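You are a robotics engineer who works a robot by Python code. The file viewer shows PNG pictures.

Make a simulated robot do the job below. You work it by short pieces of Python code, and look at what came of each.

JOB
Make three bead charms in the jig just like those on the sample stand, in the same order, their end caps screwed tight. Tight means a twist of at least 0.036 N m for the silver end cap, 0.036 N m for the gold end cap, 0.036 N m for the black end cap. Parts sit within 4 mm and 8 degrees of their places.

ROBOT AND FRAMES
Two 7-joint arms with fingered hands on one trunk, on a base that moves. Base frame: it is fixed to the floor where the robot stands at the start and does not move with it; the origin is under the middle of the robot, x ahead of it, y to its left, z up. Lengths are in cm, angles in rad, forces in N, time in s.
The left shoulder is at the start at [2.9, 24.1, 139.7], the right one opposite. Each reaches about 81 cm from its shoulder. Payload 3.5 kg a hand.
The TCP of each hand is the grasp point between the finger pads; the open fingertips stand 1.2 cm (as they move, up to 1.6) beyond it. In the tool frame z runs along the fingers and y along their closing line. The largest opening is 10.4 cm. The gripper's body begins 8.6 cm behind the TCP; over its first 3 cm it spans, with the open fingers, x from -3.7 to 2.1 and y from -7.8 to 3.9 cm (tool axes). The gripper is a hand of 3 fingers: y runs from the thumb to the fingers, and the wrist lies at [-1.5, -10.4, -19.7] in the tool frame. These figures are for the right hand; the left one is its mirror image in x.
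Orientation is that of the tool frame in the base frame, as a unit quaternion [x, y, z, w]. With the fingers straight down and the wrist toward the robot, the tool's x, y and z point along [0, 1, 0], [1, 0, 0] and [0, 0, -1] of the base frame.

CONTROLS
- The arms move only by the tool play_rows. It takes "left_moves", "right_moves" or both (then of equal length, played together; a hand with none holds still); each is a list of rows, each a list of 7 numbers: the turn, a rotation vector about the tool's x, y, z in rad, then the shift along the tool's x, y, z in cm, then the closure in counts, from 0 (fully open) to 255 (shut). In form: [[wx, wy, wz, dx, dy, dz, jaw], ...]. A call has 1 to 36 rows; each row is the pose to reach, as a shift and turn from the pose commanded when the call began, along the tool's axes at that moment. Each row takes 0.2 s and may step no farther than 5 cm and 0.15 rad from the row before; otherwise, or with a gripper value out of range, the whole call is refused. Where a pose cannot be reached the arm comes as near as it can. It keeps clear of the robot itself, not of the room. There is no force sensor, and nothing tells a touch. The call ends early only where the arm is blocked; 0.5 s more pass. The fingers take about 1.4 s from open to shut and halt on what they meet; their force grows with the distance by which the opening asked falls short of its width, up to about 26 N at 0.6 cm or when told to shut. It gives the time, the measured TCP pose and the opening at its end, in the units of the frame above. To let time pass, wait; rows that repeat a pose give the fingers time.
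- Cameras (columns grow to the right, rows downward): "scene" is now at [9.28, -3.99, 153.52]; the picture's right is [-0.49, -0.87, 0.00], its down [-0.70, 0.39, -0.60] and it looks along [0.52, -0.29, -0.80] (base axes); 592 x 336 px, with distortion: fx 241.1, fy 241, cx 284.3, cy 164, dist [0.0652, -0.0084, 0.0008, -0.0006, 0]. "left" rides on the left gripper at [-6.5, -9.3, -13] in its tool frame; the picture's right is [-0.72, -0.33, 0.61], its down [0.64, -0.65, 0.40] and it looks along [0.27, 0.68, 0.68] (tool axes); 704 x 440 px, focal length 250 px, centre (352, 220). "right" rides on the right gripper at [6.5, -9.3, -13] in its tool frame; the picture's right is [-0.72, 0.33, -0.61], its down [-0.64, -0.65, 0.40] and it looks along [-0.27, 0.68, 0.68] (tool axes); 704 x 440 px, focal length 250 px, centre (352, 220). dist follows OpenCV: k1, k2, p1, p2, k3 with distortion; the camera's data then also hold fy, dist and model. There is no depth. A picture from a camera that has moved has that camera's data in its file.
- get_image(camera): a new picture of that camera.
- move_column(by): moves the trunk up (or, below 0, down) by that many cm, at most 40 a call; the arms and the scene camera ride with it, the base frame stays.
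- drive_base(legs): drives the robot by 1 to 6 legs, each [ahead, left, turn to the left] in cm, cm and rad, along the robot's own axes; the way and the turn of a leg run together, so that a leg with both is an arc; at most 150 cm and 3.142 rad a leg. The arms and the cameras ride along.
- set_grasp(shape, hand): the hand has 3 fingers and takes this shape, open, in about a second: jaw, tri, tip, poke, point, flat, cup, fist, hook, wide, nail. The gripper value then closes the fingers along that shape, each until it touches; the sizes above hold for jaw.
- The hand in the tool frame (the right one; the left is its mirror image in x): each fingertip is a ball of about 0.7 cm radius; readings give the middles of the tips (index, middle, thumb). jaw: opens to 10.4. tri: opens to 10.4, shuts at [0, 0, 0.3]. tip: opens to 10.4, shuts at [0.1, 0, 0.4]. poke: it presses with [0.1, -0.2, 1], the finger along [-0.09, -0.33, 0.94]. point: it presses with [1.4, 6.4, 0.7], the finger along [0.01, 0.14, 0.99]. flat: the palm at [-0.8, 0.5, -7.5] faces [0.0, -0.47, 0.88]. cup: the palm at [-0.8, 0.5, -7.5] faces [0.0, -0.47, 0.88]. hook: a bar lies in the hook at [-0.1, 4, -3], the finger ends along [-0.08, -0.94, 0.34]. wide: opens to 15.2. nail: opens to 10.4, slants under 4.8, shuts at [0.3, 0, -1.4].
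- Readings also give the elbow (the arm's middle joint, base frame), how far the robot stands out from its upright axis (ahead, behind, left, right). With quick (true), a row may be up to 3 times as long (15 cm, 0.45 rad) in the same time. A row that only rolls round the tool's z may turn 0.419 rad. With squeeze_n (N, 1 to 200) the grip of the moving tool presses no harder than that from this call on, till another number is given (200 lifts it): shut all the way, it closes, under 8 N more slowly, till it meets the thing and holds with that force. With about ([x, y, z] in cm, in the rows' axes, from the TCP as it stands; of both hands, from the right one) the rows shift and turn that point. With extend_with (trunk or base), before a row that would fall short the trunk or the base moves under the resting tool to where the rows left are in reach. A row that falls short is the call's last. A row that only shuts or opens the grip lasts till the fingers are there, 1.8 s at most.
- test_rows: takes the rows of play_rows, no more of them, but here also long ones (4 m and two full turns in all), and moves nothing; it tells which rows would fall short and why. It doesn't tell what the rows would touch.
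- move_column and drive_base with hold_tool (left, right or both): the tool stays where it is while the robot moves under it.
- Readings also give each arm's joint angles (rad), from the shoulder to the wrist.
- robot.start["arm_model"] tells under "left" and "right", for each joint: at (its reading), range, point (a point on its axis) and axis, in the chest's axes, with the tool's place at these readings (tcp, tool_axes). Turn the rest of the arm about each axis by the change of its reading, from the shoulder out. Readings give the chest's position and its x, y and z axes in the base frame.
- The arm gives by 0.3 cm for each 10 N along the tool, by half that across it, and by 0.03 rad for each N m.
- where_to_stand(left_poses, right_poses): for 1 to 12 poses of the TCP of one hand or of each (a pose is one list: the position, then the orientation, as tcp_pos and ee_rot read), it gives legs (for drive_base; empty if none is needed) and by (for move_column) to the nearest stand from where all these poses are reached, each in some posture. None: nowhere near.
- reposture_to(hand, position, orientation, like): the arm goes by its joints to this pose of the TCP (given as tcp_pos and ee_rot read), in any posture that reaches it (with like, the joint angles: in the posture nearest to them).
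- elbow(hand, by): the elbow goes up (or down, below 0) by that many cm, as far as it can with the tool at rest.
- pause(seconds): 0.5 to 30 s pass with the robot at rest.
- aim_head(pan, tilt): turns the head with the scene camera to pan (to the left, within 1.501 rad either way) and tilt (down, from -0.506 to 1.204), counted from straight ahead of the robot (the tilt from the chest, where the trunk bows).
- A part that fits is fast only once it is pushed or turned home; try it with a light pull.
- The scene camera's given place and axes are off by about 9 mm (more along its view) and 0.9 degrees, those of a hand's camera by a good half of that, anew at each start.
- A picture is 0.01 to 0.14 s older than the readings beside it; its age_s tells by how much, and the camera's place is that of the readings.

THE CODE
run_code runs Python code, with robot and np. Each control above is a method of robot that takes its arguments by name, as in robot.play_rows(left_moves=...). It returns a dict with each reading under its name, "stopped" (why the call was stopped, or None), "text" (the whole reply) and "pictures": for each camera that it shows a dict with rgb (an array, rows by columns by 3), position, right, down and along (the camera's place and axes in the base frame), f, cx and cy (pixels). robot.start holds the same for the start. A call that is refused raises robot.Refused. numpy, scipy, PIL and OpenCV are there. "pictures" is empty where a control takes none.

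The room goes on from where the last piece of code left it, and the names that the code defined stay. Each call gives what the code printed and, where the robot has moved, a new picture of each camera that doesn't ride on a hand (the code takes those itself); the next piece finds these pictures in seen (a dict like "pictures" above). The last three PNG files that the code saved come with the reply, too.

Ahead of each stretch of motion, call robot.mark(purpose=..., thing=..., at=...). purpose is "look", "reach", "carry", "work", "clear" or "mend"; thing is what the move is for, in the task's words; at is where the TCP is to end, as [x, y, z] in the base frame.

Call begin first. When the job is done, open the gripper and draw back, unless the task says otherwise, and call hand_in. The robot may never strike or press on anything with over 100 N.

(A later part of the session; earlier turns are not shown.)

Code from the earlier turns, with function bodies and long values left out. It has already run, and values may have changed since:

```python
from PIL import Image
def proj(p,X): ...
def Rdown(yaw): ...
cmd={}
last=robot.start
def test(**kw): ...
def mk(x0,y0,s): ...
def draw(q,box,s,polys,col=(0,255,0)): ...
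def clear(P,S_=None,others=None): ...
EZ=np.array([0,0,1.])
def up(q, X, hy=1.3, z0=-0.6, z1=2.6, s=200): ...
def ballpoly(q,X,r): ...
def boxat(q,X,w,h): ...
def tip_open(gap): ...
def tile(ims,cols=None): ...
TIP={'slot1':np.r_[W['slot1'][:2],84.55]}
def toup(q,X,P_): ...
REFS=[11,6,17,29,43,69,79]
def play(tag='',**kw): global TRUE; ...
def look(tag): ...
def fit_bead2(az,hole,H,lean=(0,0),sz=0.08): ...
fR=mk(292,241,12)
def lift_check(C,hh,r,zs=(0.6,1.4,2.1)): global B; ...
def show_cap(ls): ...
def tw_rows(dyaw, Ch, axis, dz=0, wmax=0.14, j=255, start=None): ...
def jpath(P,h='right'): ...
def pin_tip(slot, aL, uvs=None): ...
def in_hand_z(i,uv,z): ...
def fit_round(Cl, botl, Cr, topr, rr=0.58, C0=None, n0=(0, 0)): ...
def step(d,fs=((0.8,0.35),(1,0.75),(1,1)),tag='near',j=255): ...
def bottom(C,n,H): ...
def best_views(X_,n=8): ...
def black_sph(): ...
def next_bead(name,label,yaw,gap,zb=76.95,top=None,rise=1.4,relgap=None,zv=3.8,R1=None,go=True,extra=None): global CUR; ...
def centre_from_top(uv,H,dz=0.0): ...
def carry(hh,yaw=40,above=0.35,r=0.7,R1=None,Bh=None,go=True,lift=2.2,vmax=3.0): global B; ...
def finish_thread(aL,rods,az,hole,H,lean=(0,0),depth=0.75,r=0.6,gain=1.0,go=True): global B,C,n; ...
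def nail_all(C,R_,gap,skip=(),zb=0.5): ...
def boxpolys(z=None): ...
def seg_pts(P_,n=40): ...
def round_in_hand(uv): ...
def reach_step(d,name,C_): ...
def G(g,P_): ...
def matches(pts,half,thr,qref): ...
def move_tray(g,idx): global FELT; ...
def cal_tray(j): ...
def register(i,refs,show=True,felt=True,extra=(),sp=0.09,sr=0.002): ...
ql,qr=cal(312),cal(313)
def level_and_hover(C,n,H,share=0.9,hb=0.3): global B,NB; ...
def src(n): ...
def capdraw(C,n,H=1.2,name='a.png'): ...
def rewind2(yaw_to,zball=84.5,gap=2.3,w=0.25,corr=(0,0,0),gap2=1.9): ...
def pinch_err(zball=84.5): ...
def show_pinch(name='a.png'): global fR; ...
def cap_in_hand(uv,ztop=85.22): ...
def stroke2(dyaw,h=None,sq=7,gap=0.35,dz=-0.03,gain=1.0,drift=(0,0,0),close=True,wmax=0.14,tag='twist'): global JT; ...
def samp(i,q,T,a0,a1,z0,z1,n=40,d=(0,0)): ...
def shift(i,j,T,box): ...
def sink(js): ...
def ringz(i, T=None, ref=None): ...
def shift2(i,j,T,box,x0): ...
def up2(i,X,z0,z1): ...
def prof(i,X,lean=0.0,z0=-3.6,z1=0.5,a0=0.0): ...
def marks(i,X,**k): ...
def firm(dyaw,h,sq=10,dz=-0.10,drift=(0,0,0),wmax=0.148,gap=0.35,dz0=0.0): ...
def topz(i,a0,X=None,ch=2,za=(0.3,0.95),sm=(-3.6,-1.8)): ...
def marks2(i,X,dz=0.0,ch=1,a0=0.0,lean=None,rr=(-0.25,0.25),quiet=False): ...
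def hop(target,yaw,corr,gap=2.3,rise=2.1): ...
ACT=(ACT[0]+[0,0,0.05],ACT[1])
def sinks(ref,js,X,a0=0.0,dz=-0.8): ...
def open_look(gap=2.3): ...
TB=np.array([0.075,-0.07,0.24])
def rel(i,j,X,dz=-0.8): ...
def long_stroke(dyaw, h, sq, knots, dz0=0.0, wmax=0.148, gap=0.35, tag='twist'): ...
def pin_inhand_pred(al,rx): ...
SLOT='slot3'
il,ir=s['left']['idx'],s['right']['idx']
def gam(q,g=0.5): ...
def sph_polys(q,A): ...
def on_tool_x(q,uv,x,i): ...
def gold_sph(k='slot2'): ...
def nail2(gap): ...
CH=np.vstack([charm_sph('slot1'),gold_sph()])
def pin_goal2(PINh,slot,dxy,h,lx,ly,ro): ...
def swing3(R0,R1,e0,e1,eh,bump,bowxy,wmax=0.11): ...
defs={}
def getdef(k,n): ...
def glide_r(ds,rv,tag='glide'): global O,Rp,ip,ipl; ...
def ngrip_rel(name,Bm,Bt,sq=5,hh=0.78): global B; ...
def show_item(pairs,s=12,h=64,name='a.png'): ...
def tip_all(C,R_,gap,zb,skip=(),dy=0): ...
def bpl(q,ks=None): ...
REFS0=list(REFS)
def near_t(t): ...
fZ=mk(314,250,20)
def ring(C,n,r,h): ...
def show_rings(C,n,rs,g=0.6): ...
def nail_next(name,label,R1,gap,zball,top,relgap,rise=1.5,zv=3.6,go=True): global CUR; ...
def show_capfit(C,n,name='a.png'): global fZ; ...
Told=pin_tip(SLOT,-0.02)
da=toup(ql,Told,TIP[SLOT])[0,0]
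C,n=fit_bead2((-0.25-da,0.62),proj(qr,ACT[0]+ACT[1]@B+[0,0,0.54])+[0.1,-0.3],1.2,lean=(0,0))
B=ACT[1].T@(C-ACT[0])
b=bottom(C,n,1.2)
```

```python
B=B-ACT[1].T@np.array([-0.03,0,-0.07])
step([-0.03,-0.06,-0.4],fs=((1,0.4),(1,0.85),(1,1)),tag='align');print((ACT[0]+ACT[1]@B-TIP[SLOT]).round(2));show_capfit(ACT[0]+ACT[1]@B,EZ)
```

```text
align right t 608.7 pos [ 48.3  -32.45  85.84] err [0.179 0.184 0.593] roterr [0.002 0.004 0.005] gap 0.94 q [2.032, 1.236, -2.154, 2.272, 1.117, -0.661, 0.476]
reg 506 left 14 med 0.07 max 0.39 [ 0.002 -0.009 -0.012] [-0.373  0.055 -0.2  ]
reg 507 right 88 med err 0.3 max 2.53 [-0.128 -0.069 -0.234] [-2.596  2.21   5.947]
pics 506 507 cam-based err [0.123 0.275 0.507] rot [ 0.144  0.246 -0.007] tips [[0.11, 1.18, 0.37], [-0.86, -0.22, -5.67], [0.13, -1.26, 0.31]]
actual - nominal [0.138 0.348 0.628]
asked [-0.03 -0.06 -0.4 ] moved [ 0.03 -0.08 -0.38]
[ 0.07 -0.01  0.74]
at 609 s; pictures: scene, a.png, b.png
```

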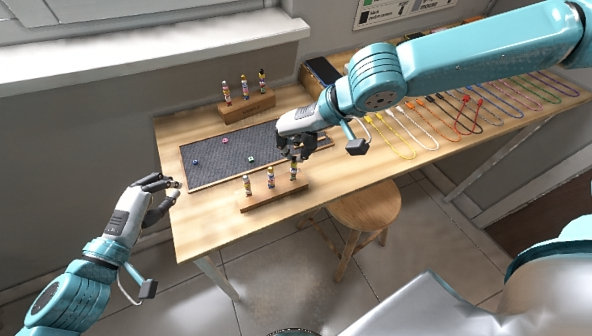

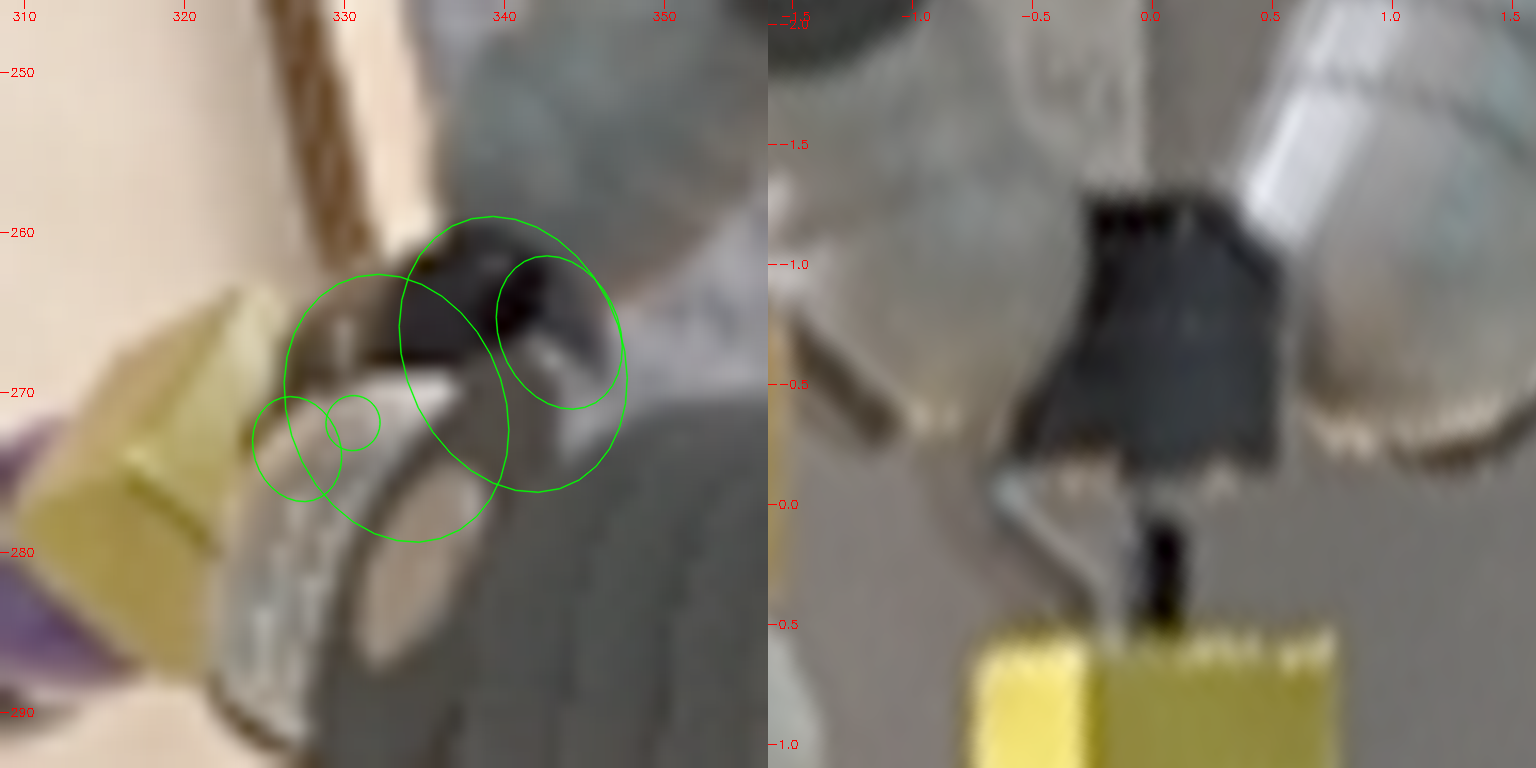

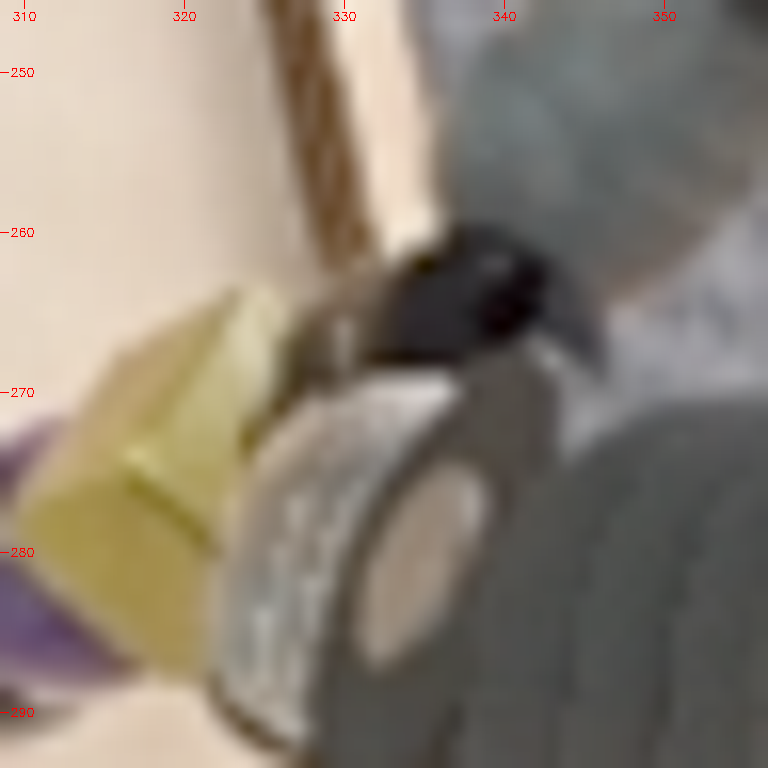

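```python
B=B+ACT[1].T@np.array([-0.05,0,-0.03])
step([-0.01,0.0,-0.52],fs=((1,0.25),(1,0.65),(1,1)),tag='thread');print((ACT[0]+ACT[1]@B-TIP[SLOT]).round(2));show_capfit(ACT[0]+ACT[1]@B,EZ)
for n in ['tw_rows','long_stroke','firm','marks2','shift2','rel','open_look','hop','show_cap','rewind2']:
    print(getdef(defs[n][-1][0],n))
print(TB)
```

```text
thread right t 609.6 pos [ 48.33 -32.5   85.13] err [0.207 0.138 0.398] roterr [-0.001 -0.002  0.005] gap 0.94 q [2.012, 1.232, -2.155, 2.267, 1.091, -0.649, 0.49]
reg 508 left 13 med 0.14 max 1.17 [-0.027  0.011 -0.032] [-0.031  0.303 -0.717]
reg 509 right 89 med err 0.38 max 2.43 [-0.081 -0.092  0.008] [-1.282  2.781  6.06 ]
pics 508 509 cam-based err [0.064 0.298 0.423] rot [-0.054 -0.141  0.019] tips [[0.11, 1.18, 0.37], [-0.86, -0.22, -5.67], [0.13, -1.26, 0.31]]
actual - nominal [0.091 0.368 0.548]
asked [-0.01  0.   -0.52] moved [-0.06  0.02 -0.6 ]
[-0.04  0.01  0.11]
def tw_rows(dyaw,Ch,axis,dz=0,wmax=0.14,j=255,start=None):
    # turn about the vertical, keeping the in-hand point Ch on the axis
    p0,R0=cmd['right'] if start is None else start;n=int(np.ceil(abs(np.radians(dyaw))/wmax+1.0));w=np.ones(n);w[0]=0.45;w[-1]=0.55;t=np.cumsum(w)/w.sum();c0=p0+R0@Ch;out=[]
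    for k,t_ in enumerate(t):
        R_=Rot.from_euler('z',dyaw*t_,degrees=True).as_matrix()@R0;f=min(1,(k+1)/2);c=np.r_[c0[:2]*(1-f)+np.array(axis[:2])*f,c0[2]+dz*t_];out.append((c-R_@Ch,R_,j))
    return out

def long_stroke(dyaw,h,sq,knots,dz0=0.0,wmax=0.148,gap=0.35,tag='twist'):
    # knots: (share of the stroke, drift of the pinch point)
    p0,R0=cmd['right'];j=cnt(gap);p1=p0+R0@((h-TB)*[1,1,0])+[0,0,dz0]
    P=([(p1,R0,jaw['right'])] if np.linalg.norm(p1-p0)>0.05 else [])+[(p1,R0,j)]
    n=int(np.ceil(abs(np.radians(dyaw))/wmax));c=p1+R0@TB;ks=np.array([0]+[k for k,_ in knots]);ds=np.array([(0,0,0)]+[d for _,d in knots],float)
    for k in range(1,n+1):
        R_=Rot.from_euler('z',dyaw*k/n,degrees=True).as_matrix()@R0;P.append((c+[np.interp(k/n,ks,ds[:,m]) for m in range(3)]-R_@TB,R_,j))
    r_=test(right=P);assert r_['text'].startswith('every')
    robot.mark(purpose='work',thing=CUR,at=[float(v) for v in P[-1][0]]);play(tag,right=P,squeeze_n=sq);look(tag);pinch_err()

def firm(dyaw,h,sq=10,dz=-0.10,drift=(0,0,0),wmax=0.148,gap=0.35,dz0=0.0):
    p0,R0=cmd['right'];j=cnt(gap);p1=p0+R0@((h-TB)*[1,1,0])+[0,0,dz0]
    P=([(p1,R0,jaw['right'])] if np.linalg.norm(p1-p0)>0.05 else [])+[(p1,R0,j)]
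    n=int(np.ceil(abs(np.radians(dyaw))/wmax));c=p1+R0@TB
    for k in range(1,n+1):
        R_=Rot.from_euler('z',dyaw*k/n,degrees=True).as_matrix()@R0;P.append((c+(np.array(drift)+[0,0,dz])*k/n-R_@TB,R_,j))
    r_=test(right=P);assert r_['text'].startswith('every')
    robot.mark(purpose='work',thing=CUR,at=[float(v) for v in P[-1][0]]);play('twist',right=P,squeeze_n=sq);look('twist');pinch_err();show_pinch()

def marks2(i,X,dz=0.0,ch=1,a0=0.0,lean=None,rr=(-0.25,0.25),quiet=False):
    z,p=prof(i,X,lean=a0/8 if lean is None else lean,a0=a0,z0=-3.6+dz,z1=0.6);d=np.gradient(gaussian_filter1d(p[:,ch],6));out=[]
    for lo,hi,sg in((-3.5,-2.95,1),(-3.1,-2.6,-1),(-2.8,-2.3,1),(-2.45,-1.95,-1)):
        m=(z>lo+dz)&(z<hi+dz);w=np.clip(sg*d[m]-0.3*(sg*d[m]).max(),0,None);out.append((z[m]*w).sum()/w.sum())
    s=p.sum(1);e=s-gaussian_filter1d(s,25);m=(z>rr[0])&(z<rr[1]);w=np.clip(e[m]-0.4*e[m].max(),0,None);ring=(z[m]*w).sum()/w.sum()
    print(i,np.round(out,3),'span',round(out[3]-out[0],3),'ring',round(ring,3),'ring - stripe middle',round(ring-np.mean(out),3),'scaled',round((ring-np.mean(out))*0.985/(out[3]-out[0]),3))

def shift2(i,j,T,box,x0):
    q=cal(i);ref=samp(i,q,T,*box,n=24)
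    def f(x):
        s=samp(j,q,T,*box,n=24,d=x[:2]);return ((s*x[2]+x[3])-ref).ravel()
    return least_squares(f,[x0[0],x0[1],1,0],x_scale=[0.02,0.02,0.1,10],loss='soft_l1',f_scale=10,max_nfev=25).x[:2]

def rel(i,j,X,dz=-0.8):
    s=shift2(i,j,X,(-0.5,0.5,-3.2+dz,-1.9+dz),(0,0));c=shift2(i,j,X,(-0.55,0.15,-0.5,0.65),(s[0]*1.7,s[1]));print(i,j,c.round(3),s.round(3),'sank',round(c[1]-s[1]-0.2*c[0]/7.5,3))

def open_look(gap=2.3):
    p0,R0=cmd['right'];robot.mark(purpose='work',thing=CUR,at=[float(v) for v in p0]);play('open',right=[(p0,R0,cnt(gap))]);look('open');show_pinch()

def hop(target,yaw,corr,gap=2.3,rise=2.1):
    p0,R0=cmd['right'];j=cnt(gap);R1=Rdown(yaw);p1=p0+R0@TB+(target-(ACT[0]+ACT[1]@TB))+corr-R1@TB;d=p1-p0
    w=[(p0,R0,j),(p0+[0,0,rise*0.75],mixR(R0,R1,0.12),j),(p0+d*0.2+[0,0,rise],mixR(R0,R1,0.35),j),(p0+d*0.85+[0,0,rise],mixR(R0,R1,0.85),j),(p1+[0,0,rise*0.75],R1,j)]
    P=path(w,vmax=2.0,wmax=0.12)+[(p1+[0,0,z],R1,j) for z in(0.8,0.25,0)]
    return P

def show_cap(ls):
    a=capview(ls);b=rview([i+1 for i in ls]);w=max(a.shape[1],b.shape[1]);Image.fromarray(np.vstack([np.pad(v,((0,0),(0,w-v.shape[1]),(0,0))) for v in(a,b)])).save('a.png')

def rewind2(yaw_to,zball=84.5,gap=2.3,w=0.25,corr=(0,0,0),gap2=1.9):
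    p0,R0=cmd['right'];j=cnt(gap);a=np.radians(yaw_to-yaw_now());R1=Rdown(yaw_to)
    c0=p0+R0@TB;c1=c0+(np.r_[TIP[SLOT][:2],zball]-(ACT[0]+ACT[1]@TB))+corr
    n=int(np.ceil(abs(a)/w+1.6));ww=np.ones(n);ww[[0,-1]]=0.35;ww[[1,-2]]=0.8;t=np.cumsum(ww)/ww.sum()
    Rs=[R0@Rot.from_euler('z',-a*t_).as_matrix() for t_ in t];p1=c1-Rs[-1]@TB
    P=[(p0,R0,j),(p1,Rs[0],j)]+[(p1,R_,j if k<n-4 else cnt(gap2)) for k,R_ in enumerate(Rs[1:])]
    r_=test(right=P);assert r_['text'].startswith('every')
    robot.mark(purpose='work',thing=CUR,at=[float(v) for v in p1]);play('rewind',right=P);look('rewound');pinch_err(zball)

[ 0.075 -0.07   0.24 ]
at 610 s; pictures: scene, a.png, b.png
```

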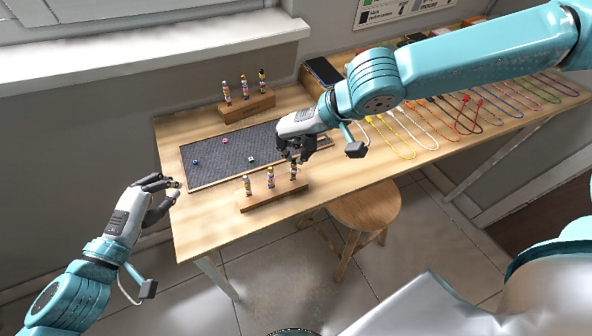

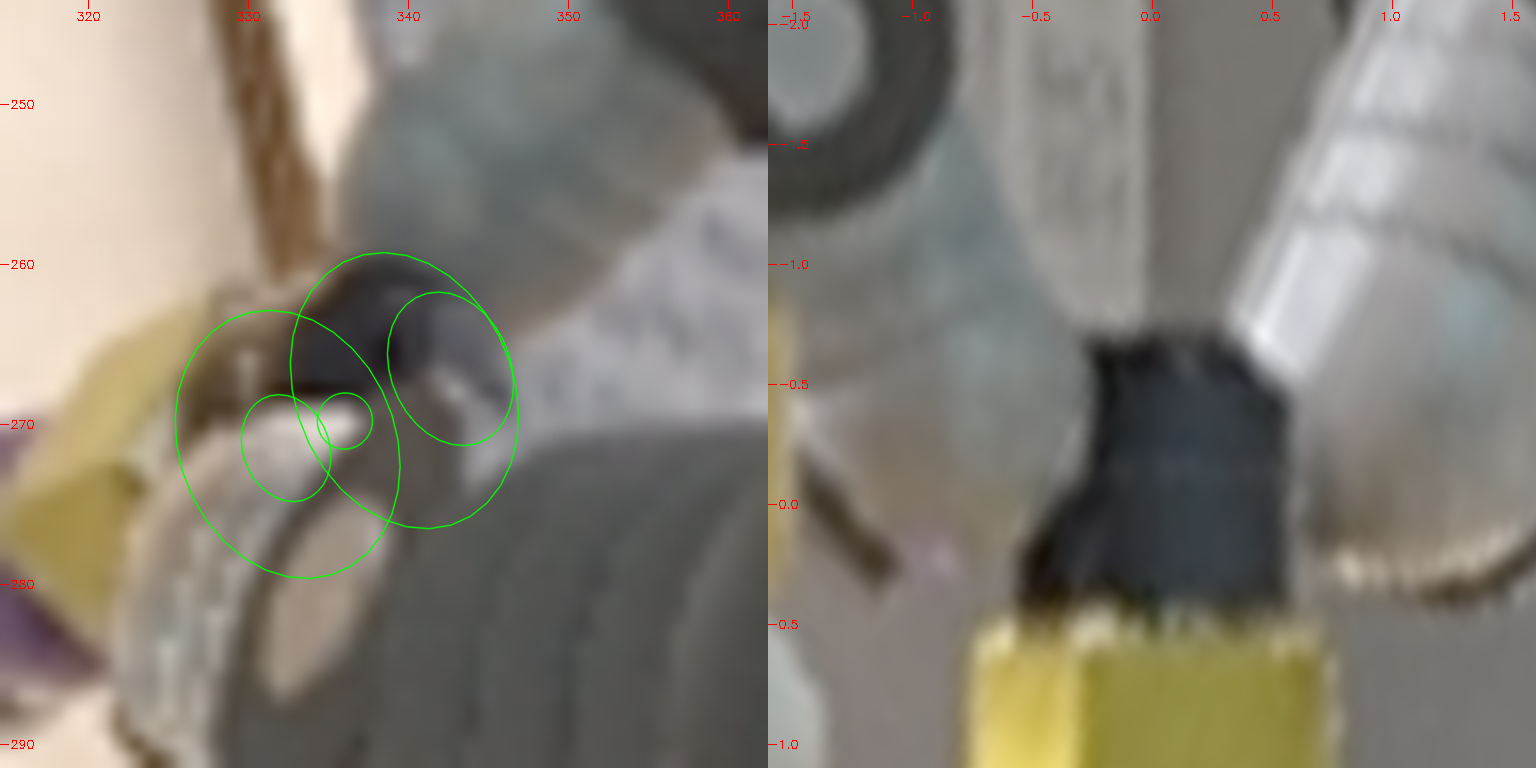

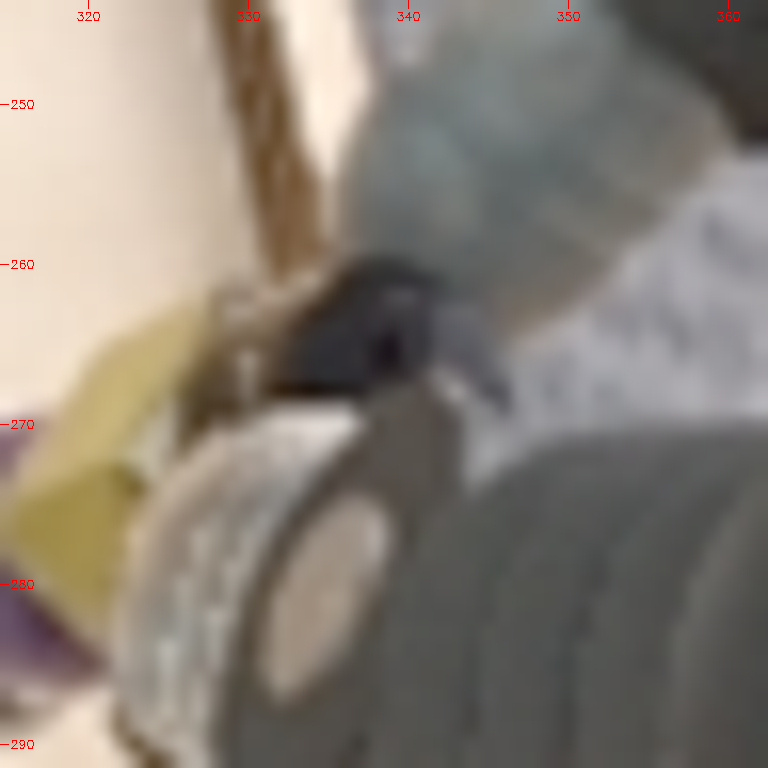

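```python
ICAP0=il;p0,R0=cmd['right'];Ch=B.copy();P=tw_rows(-65,Ch,p0+R0@Ch,dz=-0.10)
r=test(right=P);print(jpath(P)[-1].round(2));print(clear(P,S_=tip_open(1.0),others=CH)[2])
if r['text'].startswith('every'):
    robot.mark(purpose='work',thing='black end cap',at=[float(v) for v in P[-1][0]]);play('twist',right=P);look('twist');print(ACT[0]+ACT[1]@Ch-TIP[SLOT]);show_cap([ICAP0,il])
```

```text
every row is in reach
right fingertips at the last pose, as now bent (base frame): [[49.2, -32.9, 84.7], [47.6, -33.2, 90.8], [47.1, -32.0, 84.8]]
[ 1.77  0.92 -1.94  2.41  0.7  -1.59  1.99]
[3.  3.3 3.6 3.9 4.1 4.3 4.5 4.4 4.1 4. ]
twist right t 612.2 pos [ 48.35 -32.53  84.92] err [0.273 0.195 0.304] roterr [ 0.001 -0.001  0.001] gap 0.99 q [1.81, 0.916, -1.946, 2.412, 0.726, -1.585, 1.993]
reg 510 left 13 med 0.08 max 0.5 [-0.008  0.    -0.005] [-0.118 -0.025  0.206]
reg 511 right 220 med err 0.16 max 1.46 [-0.092  0.191 -0.011] [-1.241  2.512  0.047]
pics 510 511 cam-based err [0.092 0.234 0.496] rot [-0.008 -0.033 -0.001] tips [[0.09, 0.86, 0.44], [-0.86, -0.22, -5.67], [0.13, -1.26, 0.31]]
actual - nominal [0.11  0.307 0.606]
[-0.019 -0.051  0.071]
at 612 s; pictures: scene, a.png
```

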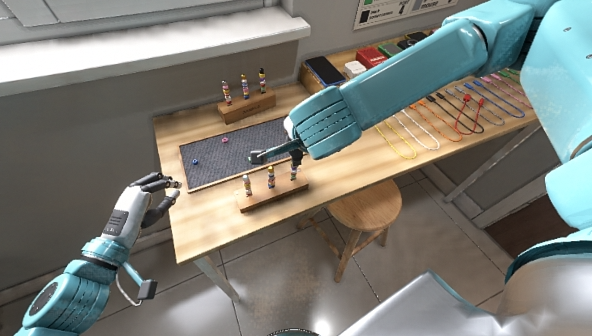

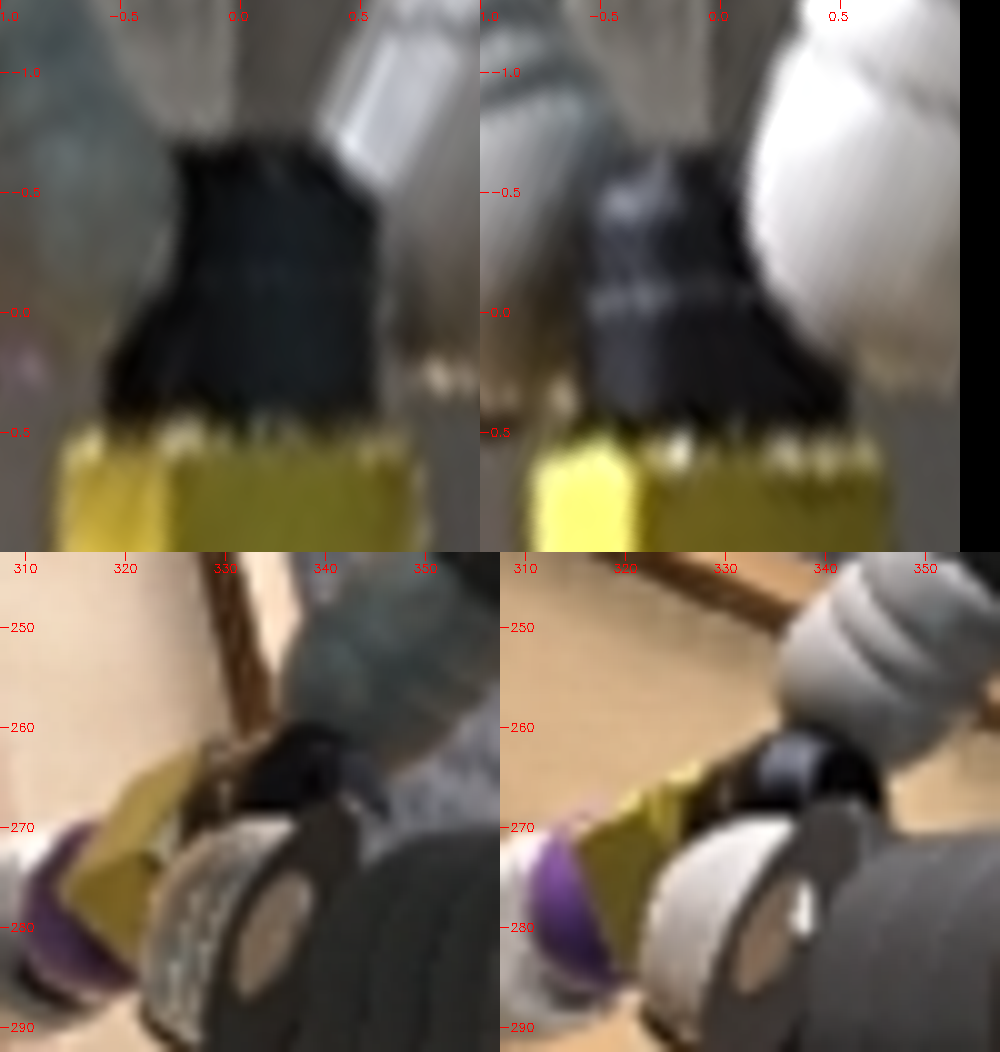

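```python
for y_ in(135,145,152):
    R_=Rdown(y_);p_=np.r_[TIP[SLOT][:2],84.1]-R_@TB;print(y_,clear([(p_,R_,0)],S_=tip_open(2.4),others=CH).ravel())
print(min(clear([(np.r_[TIP[SLOT][:2],84.5]-Rdown(y_)@TB,Rdown(y_),0)],S_=tip_open(2.4),others=CH)[2][0] for y_ in range(-20,150,10)))
rewind2(145,zball=84.6,corr=(0.0,-0.05,0),gap2=2.3);show_pinch();IOP=[il]
```

```text
135 [ 5.9 21.7  2.5]
145 [ 5.9 22.2  3. ]
152 [ 5.9 22.7  3.4]
1.2
every row is in reach
right fingertips at the last pose, as now bent (base frame): [[47.2, -31.9, 84.4], [48.9, -31.8, 90.5], [49.1, -33.1, 84.5]]
rewind right t 616.7 pos [ 48.01 -32.18  84.7 ] err [-0.023  0.378  0.346] roterr [ 0.005 -0.     0.003] gap 2.42 q [1.803, 0.791, -1.892, 1.576, 2.232, -1.445, -1.895]
reg 512 left 13 med 0.11 max 0.82 [-0.009 -0.004 -0.027] [-0.313  0.085 -0.352]
reg 513 right 80 med err 0.7 max 2.53 [-0.05  -0.076  0.018] [ 0.28  -2.601 -0.637]
pics 512 513 cam-based err [-0.007  0.359  0.432] rot [ 0.229 -0.121  0.365] tips [[0.02, 2.0, 0.35], [-0.97, -0.38, -4.62], [-0.03, -1.95, 0.16]]
actual - nominal [0.015 0.42  0.553]
pinch rel axis [-0.09  0.06 -0.05] in tool [0.   0.11 0.05]
at 617 s; pictures: scene, a.png
```

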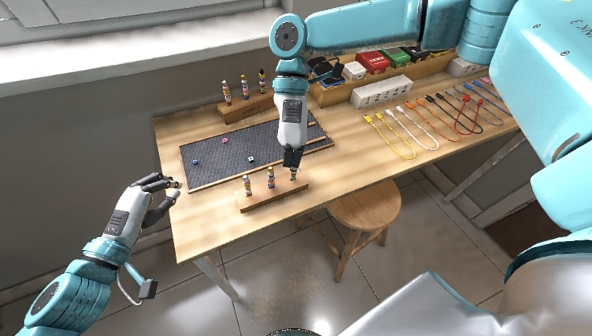

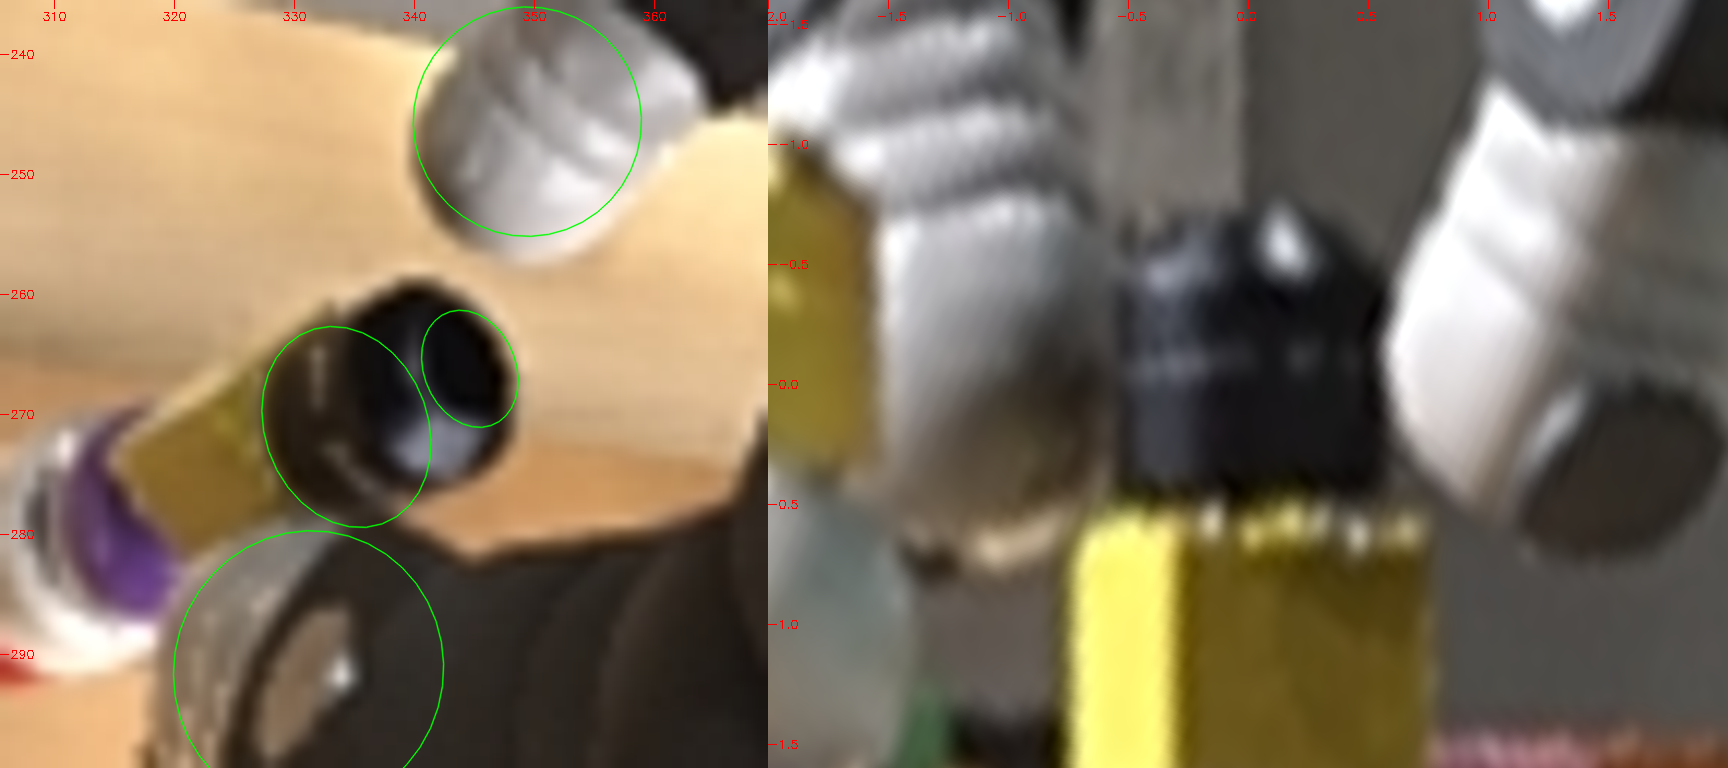

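```python
h=cap_in_hand(fR(467,370),85.22)
long_stroke(-163,h,6.5,[(0.5,(-0.1,0.03,0)),(1.0,(-0.1,0.13,-0.03))],dz0=0.13);show_pinch();print(last['right_finger_gap'])
```

```text
cap rel TIP [ 0.01 -0.03] in hand [ 0.09 -0.21  0.24] want [ 0.075 -0.07   0.24 ]
every row is in reach
right fingertips at the last pose, as now bent (base frame): [[50.0, -33.1, 84.5], [47.6, -33.3, 89.6], [46.4, -31.9, 84.6]]
twist right t 622.3 pos [ 48.08 -32.46  84.91] err [0.002 0.23  0.466] roterr [ 0.001  0.006 -0.006] gap 0.76 q [1.778, 0.97, -1.918, 2.424, 0.691, -1.518, 1.883]
reg 514 left 13 med 0.12 max 0.38 [ 0.005 -0.006 -0.011] [-0.074  0.061 -0.144]
reg 515 right 226 med err 0.18 max 3.18 [ 0.015  0.048 -0.053] [3.317 2.092 0.731]
pics 514 515 cam-based err [-0.015  0.241  0.464] rot [-0.068  0.061 -0.205] tips [[0.1, 1.0, 0.4], [-0.95, -0.3, -5.35], [-0.03, -1.34, 0.31]]
actual - nominal [-0.012  0.325  0.575]
pinch rel axis [-0.12  0.01  0.17] in tool [-0.03 -0.12 -0.17]
0.76
at 622 s; pictures: scene, a.png
```

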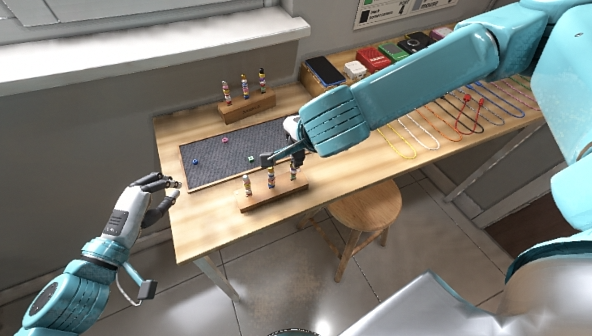

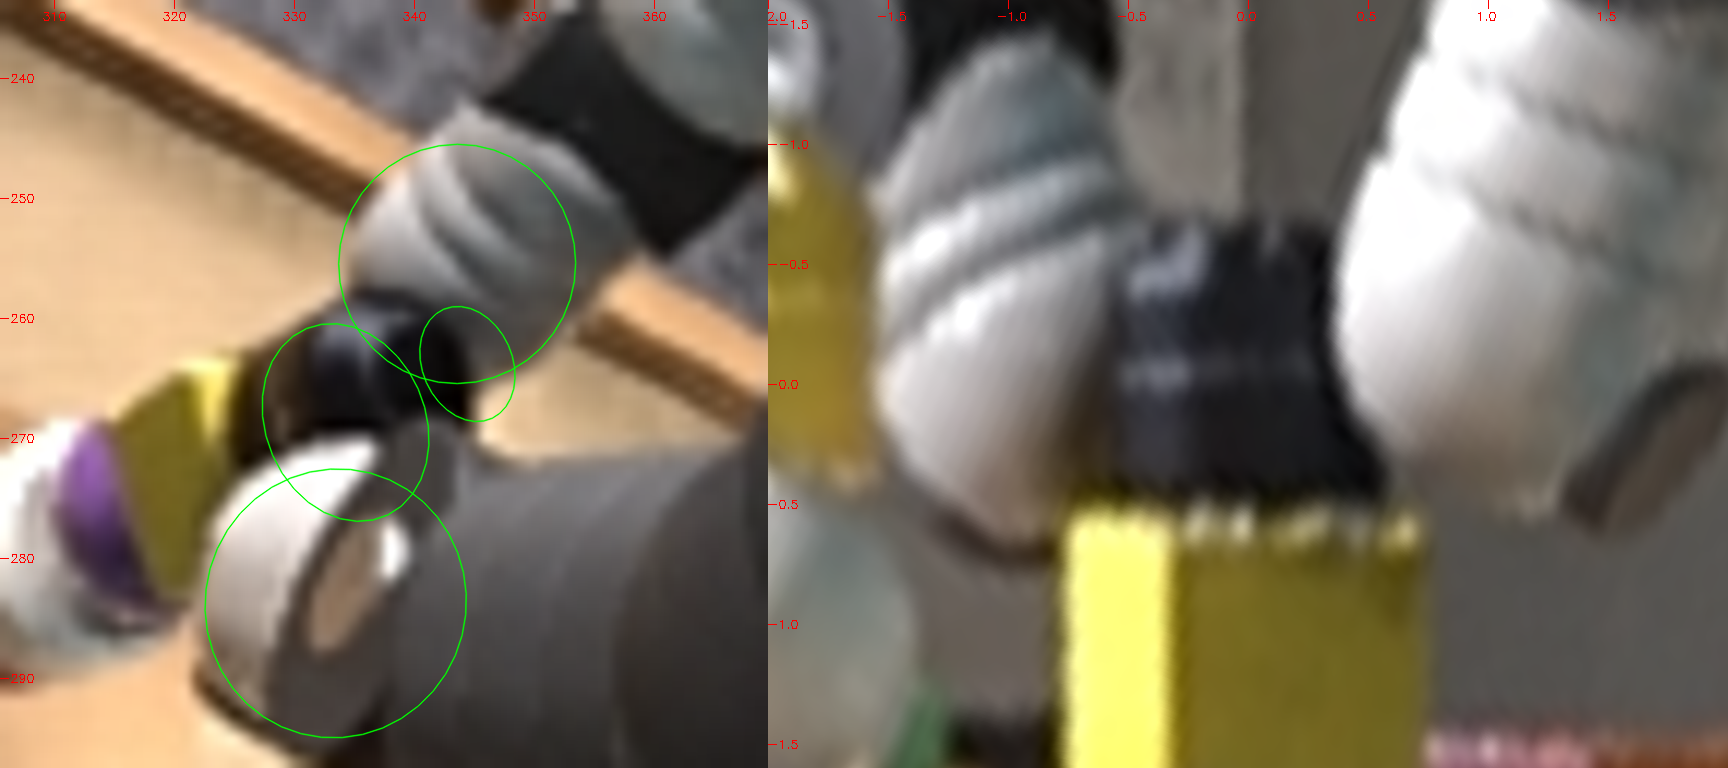

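```python
TURN=228
rewind2(145,zball=84.68,corr=(0.06,-0.12,0),gap2=2.3);show_pinch();IOP.append(il);rel(IOP[0],il,TIP[SLOT])
```

```text
every row is in reach
right fingertips at the last pose, as now bent (base frame): [[47.4, -32.0, 84.5], [49.1, -31.9, 90.3], [49.4, -33.2, 84.6]]
rewind right t 626.7 pos [ 48.3  -32.55  84.94] err [0.108 0.095 0.48 ] roterr [0.001 0.003 0.002] gap 2.47 q [1.789, 0.792, -1.874, 1.559, 2.232, -1.463, -1.902]
reg 516 left 14 med 0.07 max 0.34 [ 0.015 -0.014 -0.012] [-0.278  0.003 -0.405]
reg 517 right 83 med err 0.68 max 2.6 [-0.1   -0.071  0.005] [ 1.555 -1.821 -2.21 ]
pics 516 517 cam-based err [-0.022  0.259  0.477] rot [-0.005  0.138  0.238] tips [[-0.01, 1.91, 0.36], [-0.94, -0.29, -4.82], [-0.06, -1.94, 0.28]]
actual - nominal [-0.024  0.324  0.592]
pinch rel axis [ 0.05 -0.12  0.02] in tool [ 0.07 -0.11 -0.02]
512 516 [-0.012 -0.026] [ 0.    -0.008] sank -0.017
at 627 s; pictures: scene, a.png
```

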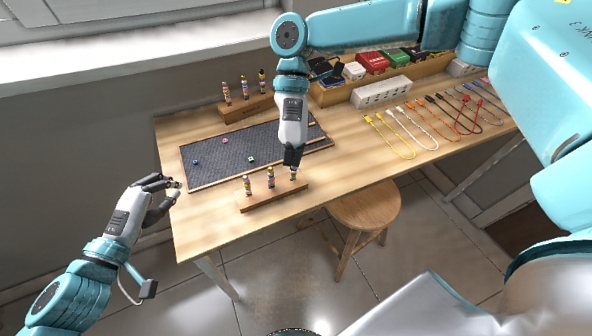

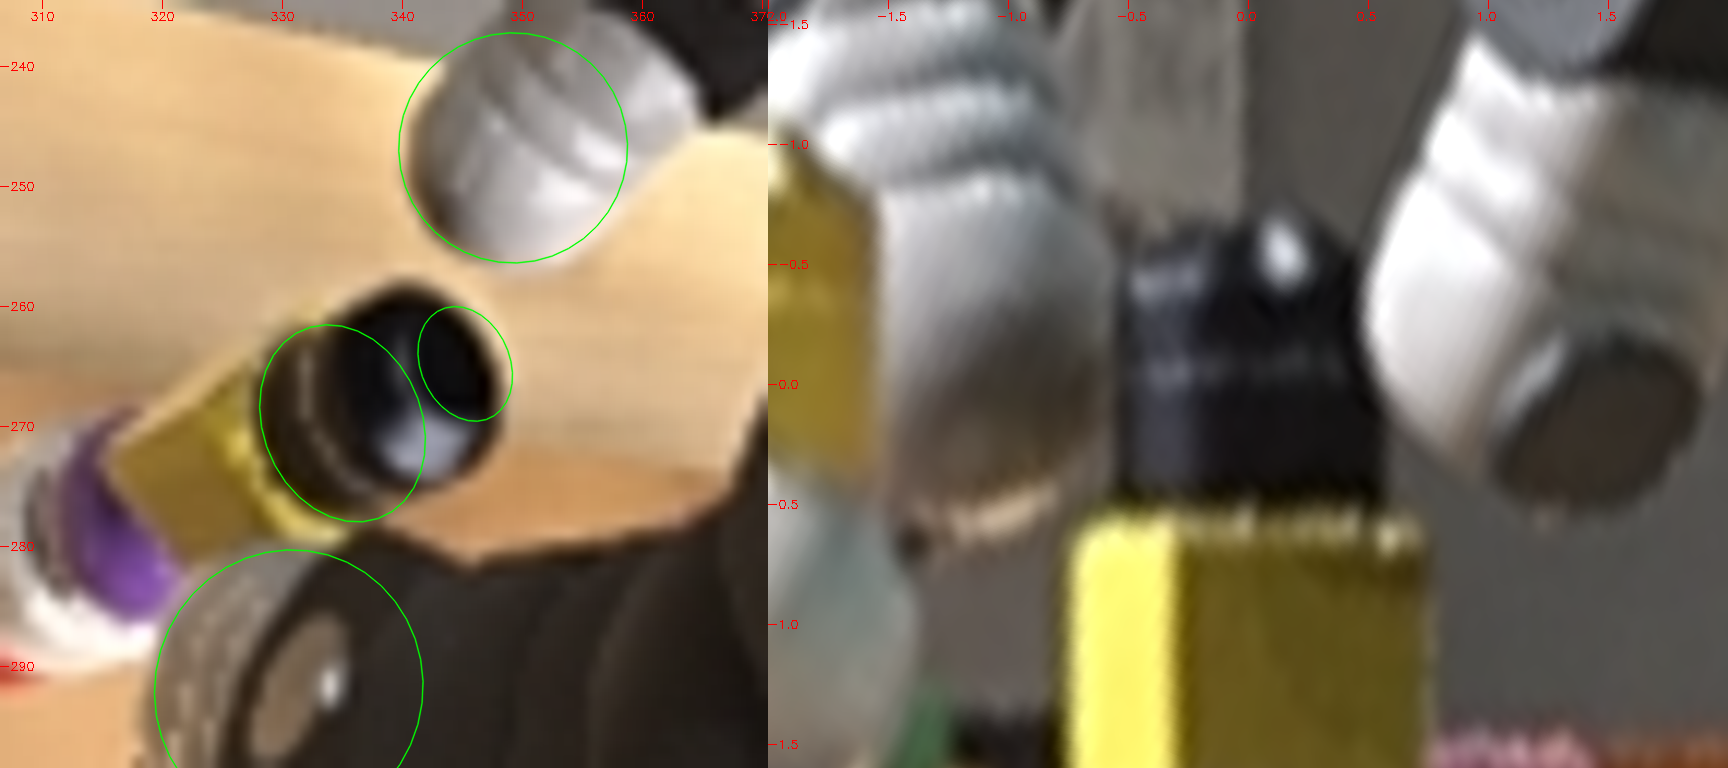

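```python
def relb(i,j,X=None):
    X=TIP[SLOT] if X is None else X
    s=shift2(i,j,X,(-0.5,0.5,-4.2,-2.7),(0,0));c=shift2(i,j,X,(-0.45,0.35,-0.3,0.62),(s[0]*1.7,s[1]));k=shift2(i,j,X,(-0.6,0.6,-1.95,-0.55),(s[0]*1.5,s[1]));print(i,j,'cap',c.round(3),'disc',s.round(3),'cube',k.round(3),'sank',round(c[1]-s[1]-0.2*c[0]/7.5,3))
relb(IOP[0],IOP[1])
h=cap_in_hand(fR(453,366),85.2)
long_stroke(-163,h,6.5,[(0.5,(-0.08,0.03,0)),(1.0,(-0.03,0.13,-0.03))],dz0=-0.03);show_pinch();print(last['right_finger_gap']);TURN+=163
```

```text
512 516 cap [-0.014 -0.034] disc [-0.002 -0.008] cube [-0.005 -0.009] sank -0.026
cap rel TIP [ 0.01 -0.08] in hand [ 0.06 -0.01  0.24] want [ 0.075 -0.07   0.24 ]
every row is in reach
right fingertips at the last pose, as now bent (base frame): [[50.1, -33.1, 84.5], [47.7, -33.2, 89.7], [46.5, -31.9, 84.5]]
twist right t 632.2 pos [ 48.25 -32.31  84.91] err [0.071 0.354 0.506] roterr [-0.001 -0.005 -0.008] gap 0.99 q [1.756, 0.96, -1.922, 2.419, 0.656, -1.529, 1.899]
reg 518 left 11 med 0.14 max 0.64 [-0.003  0.02  -0.007] [-0.559 -0.208 -0.621]
reg 519 right 224 med err 0.18 max 3.21 [-0.155  0.165  0.033] [3.88  4.017 0.094]
pics 518 519 cam-based err [0.05  0.333 0.454] rot [-0.226 -0.366 -0.344] tips [[0.18, 1.24, 0.31], [-0.79, -0.26, -5.77], [-0.04, -1.02, 0.31]]
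actual - nominal [0.045 0.397 0.572]
pinch rel axis [0.05 0.13 0.12] in tool [ 0.14  0.01 -0.12]
0.99
at 632 s; pictures: scene, a.png
```

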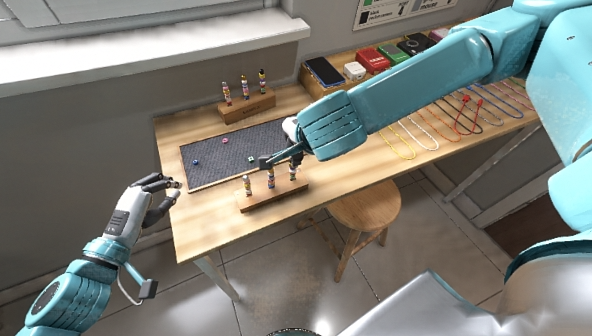

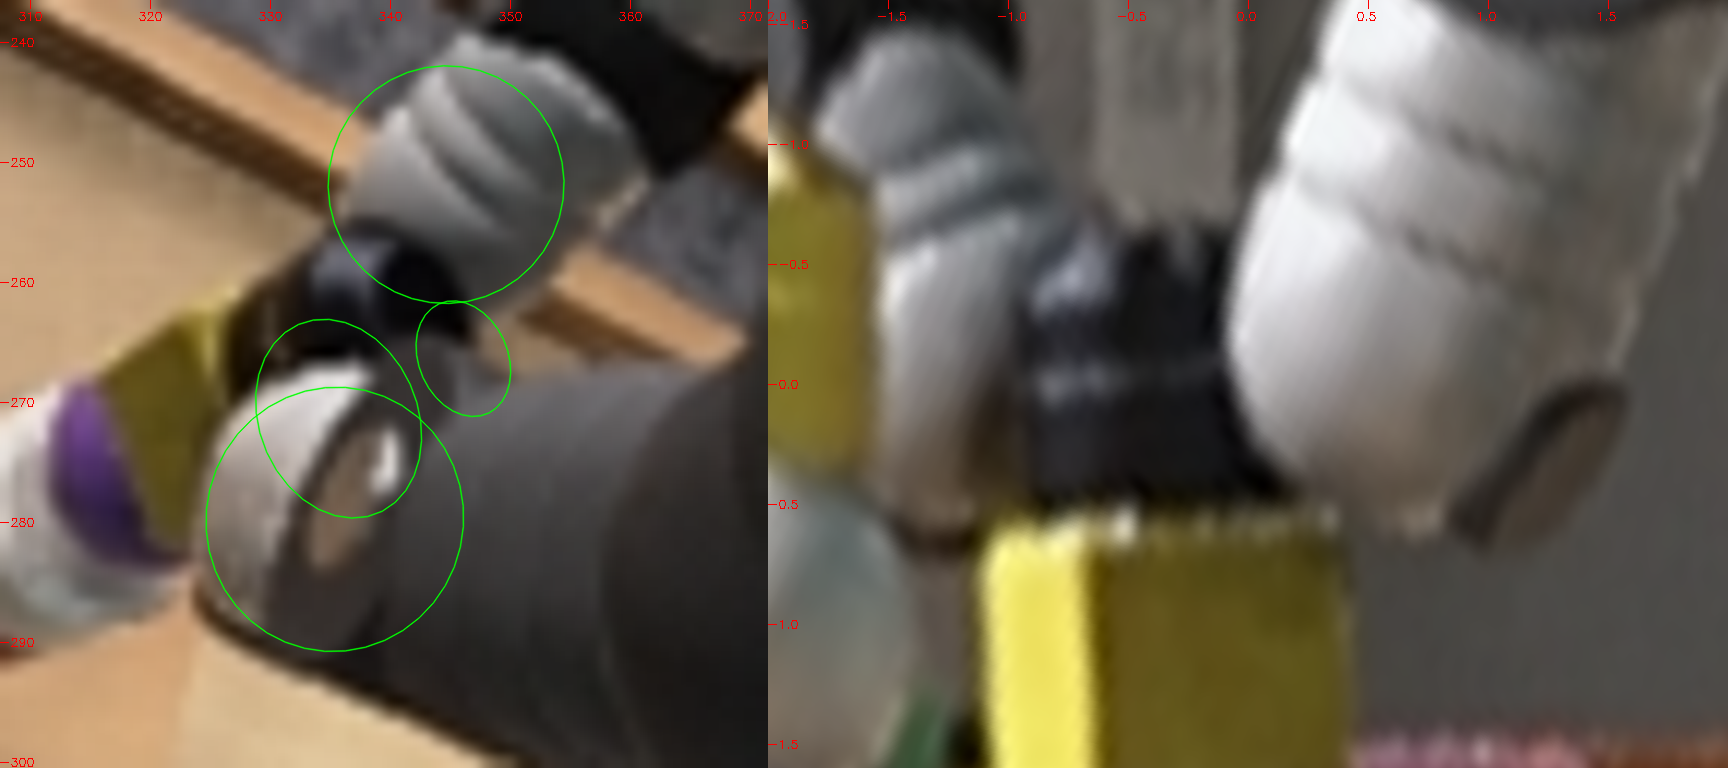

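```python
T3=TIP[SLOT].copy();rewind2(145,zball=84.66,corr=(0.25,-0.05,0),gap2=2.3);show_pinch();IOP.append(il);relb(IOP[0],il)
```

```text
every row is in reach
right fingertips at the last pose, as now bent (base frame): [[47.4, -31.9, 84.6], [49.1, -32.0, 90.7], [49.3, -33.0, 84.6]]
rewind right t 636.3 pos [ 48.45 -32.45  85.02] err [0.117 0.181 0.578] roterr [0.005 0.002 0.   ] gap 2.3 q [1.799, 0.796, -1.885, 1.567, 2.227, -1.447, -1.906]
reg 520 left 14 med 0.14 max 1.51 [ 0.023  0.001 -0.002] [-0.162  0.113 -0.448]
reg 521 right 91 med err 0.68 max 2.53 [-0.076 -0.175 -0.014] [ 4.132 -3.836 -2.086]
pics 520 521 cam-based err [0.02  0.224 0.506] rot [0.358 0.123 0.389] tips [[-0.04, 1.9, 0.39], [-0.87, -0.49, -4.81], [0.0, -1.9, 0.34]]
actual - nominal [0.029 0.303 0.621]
pinch rel axis [ 0.23 -0.14  0.05] in tool [-0.02 -0.27 -0.05]
512 520 cap [-0.228 -0.032] disc [-0.111  0.013] cube [-0.178 -0.004] sank -0.038
at 636 s; pictures: scene, a.png
```

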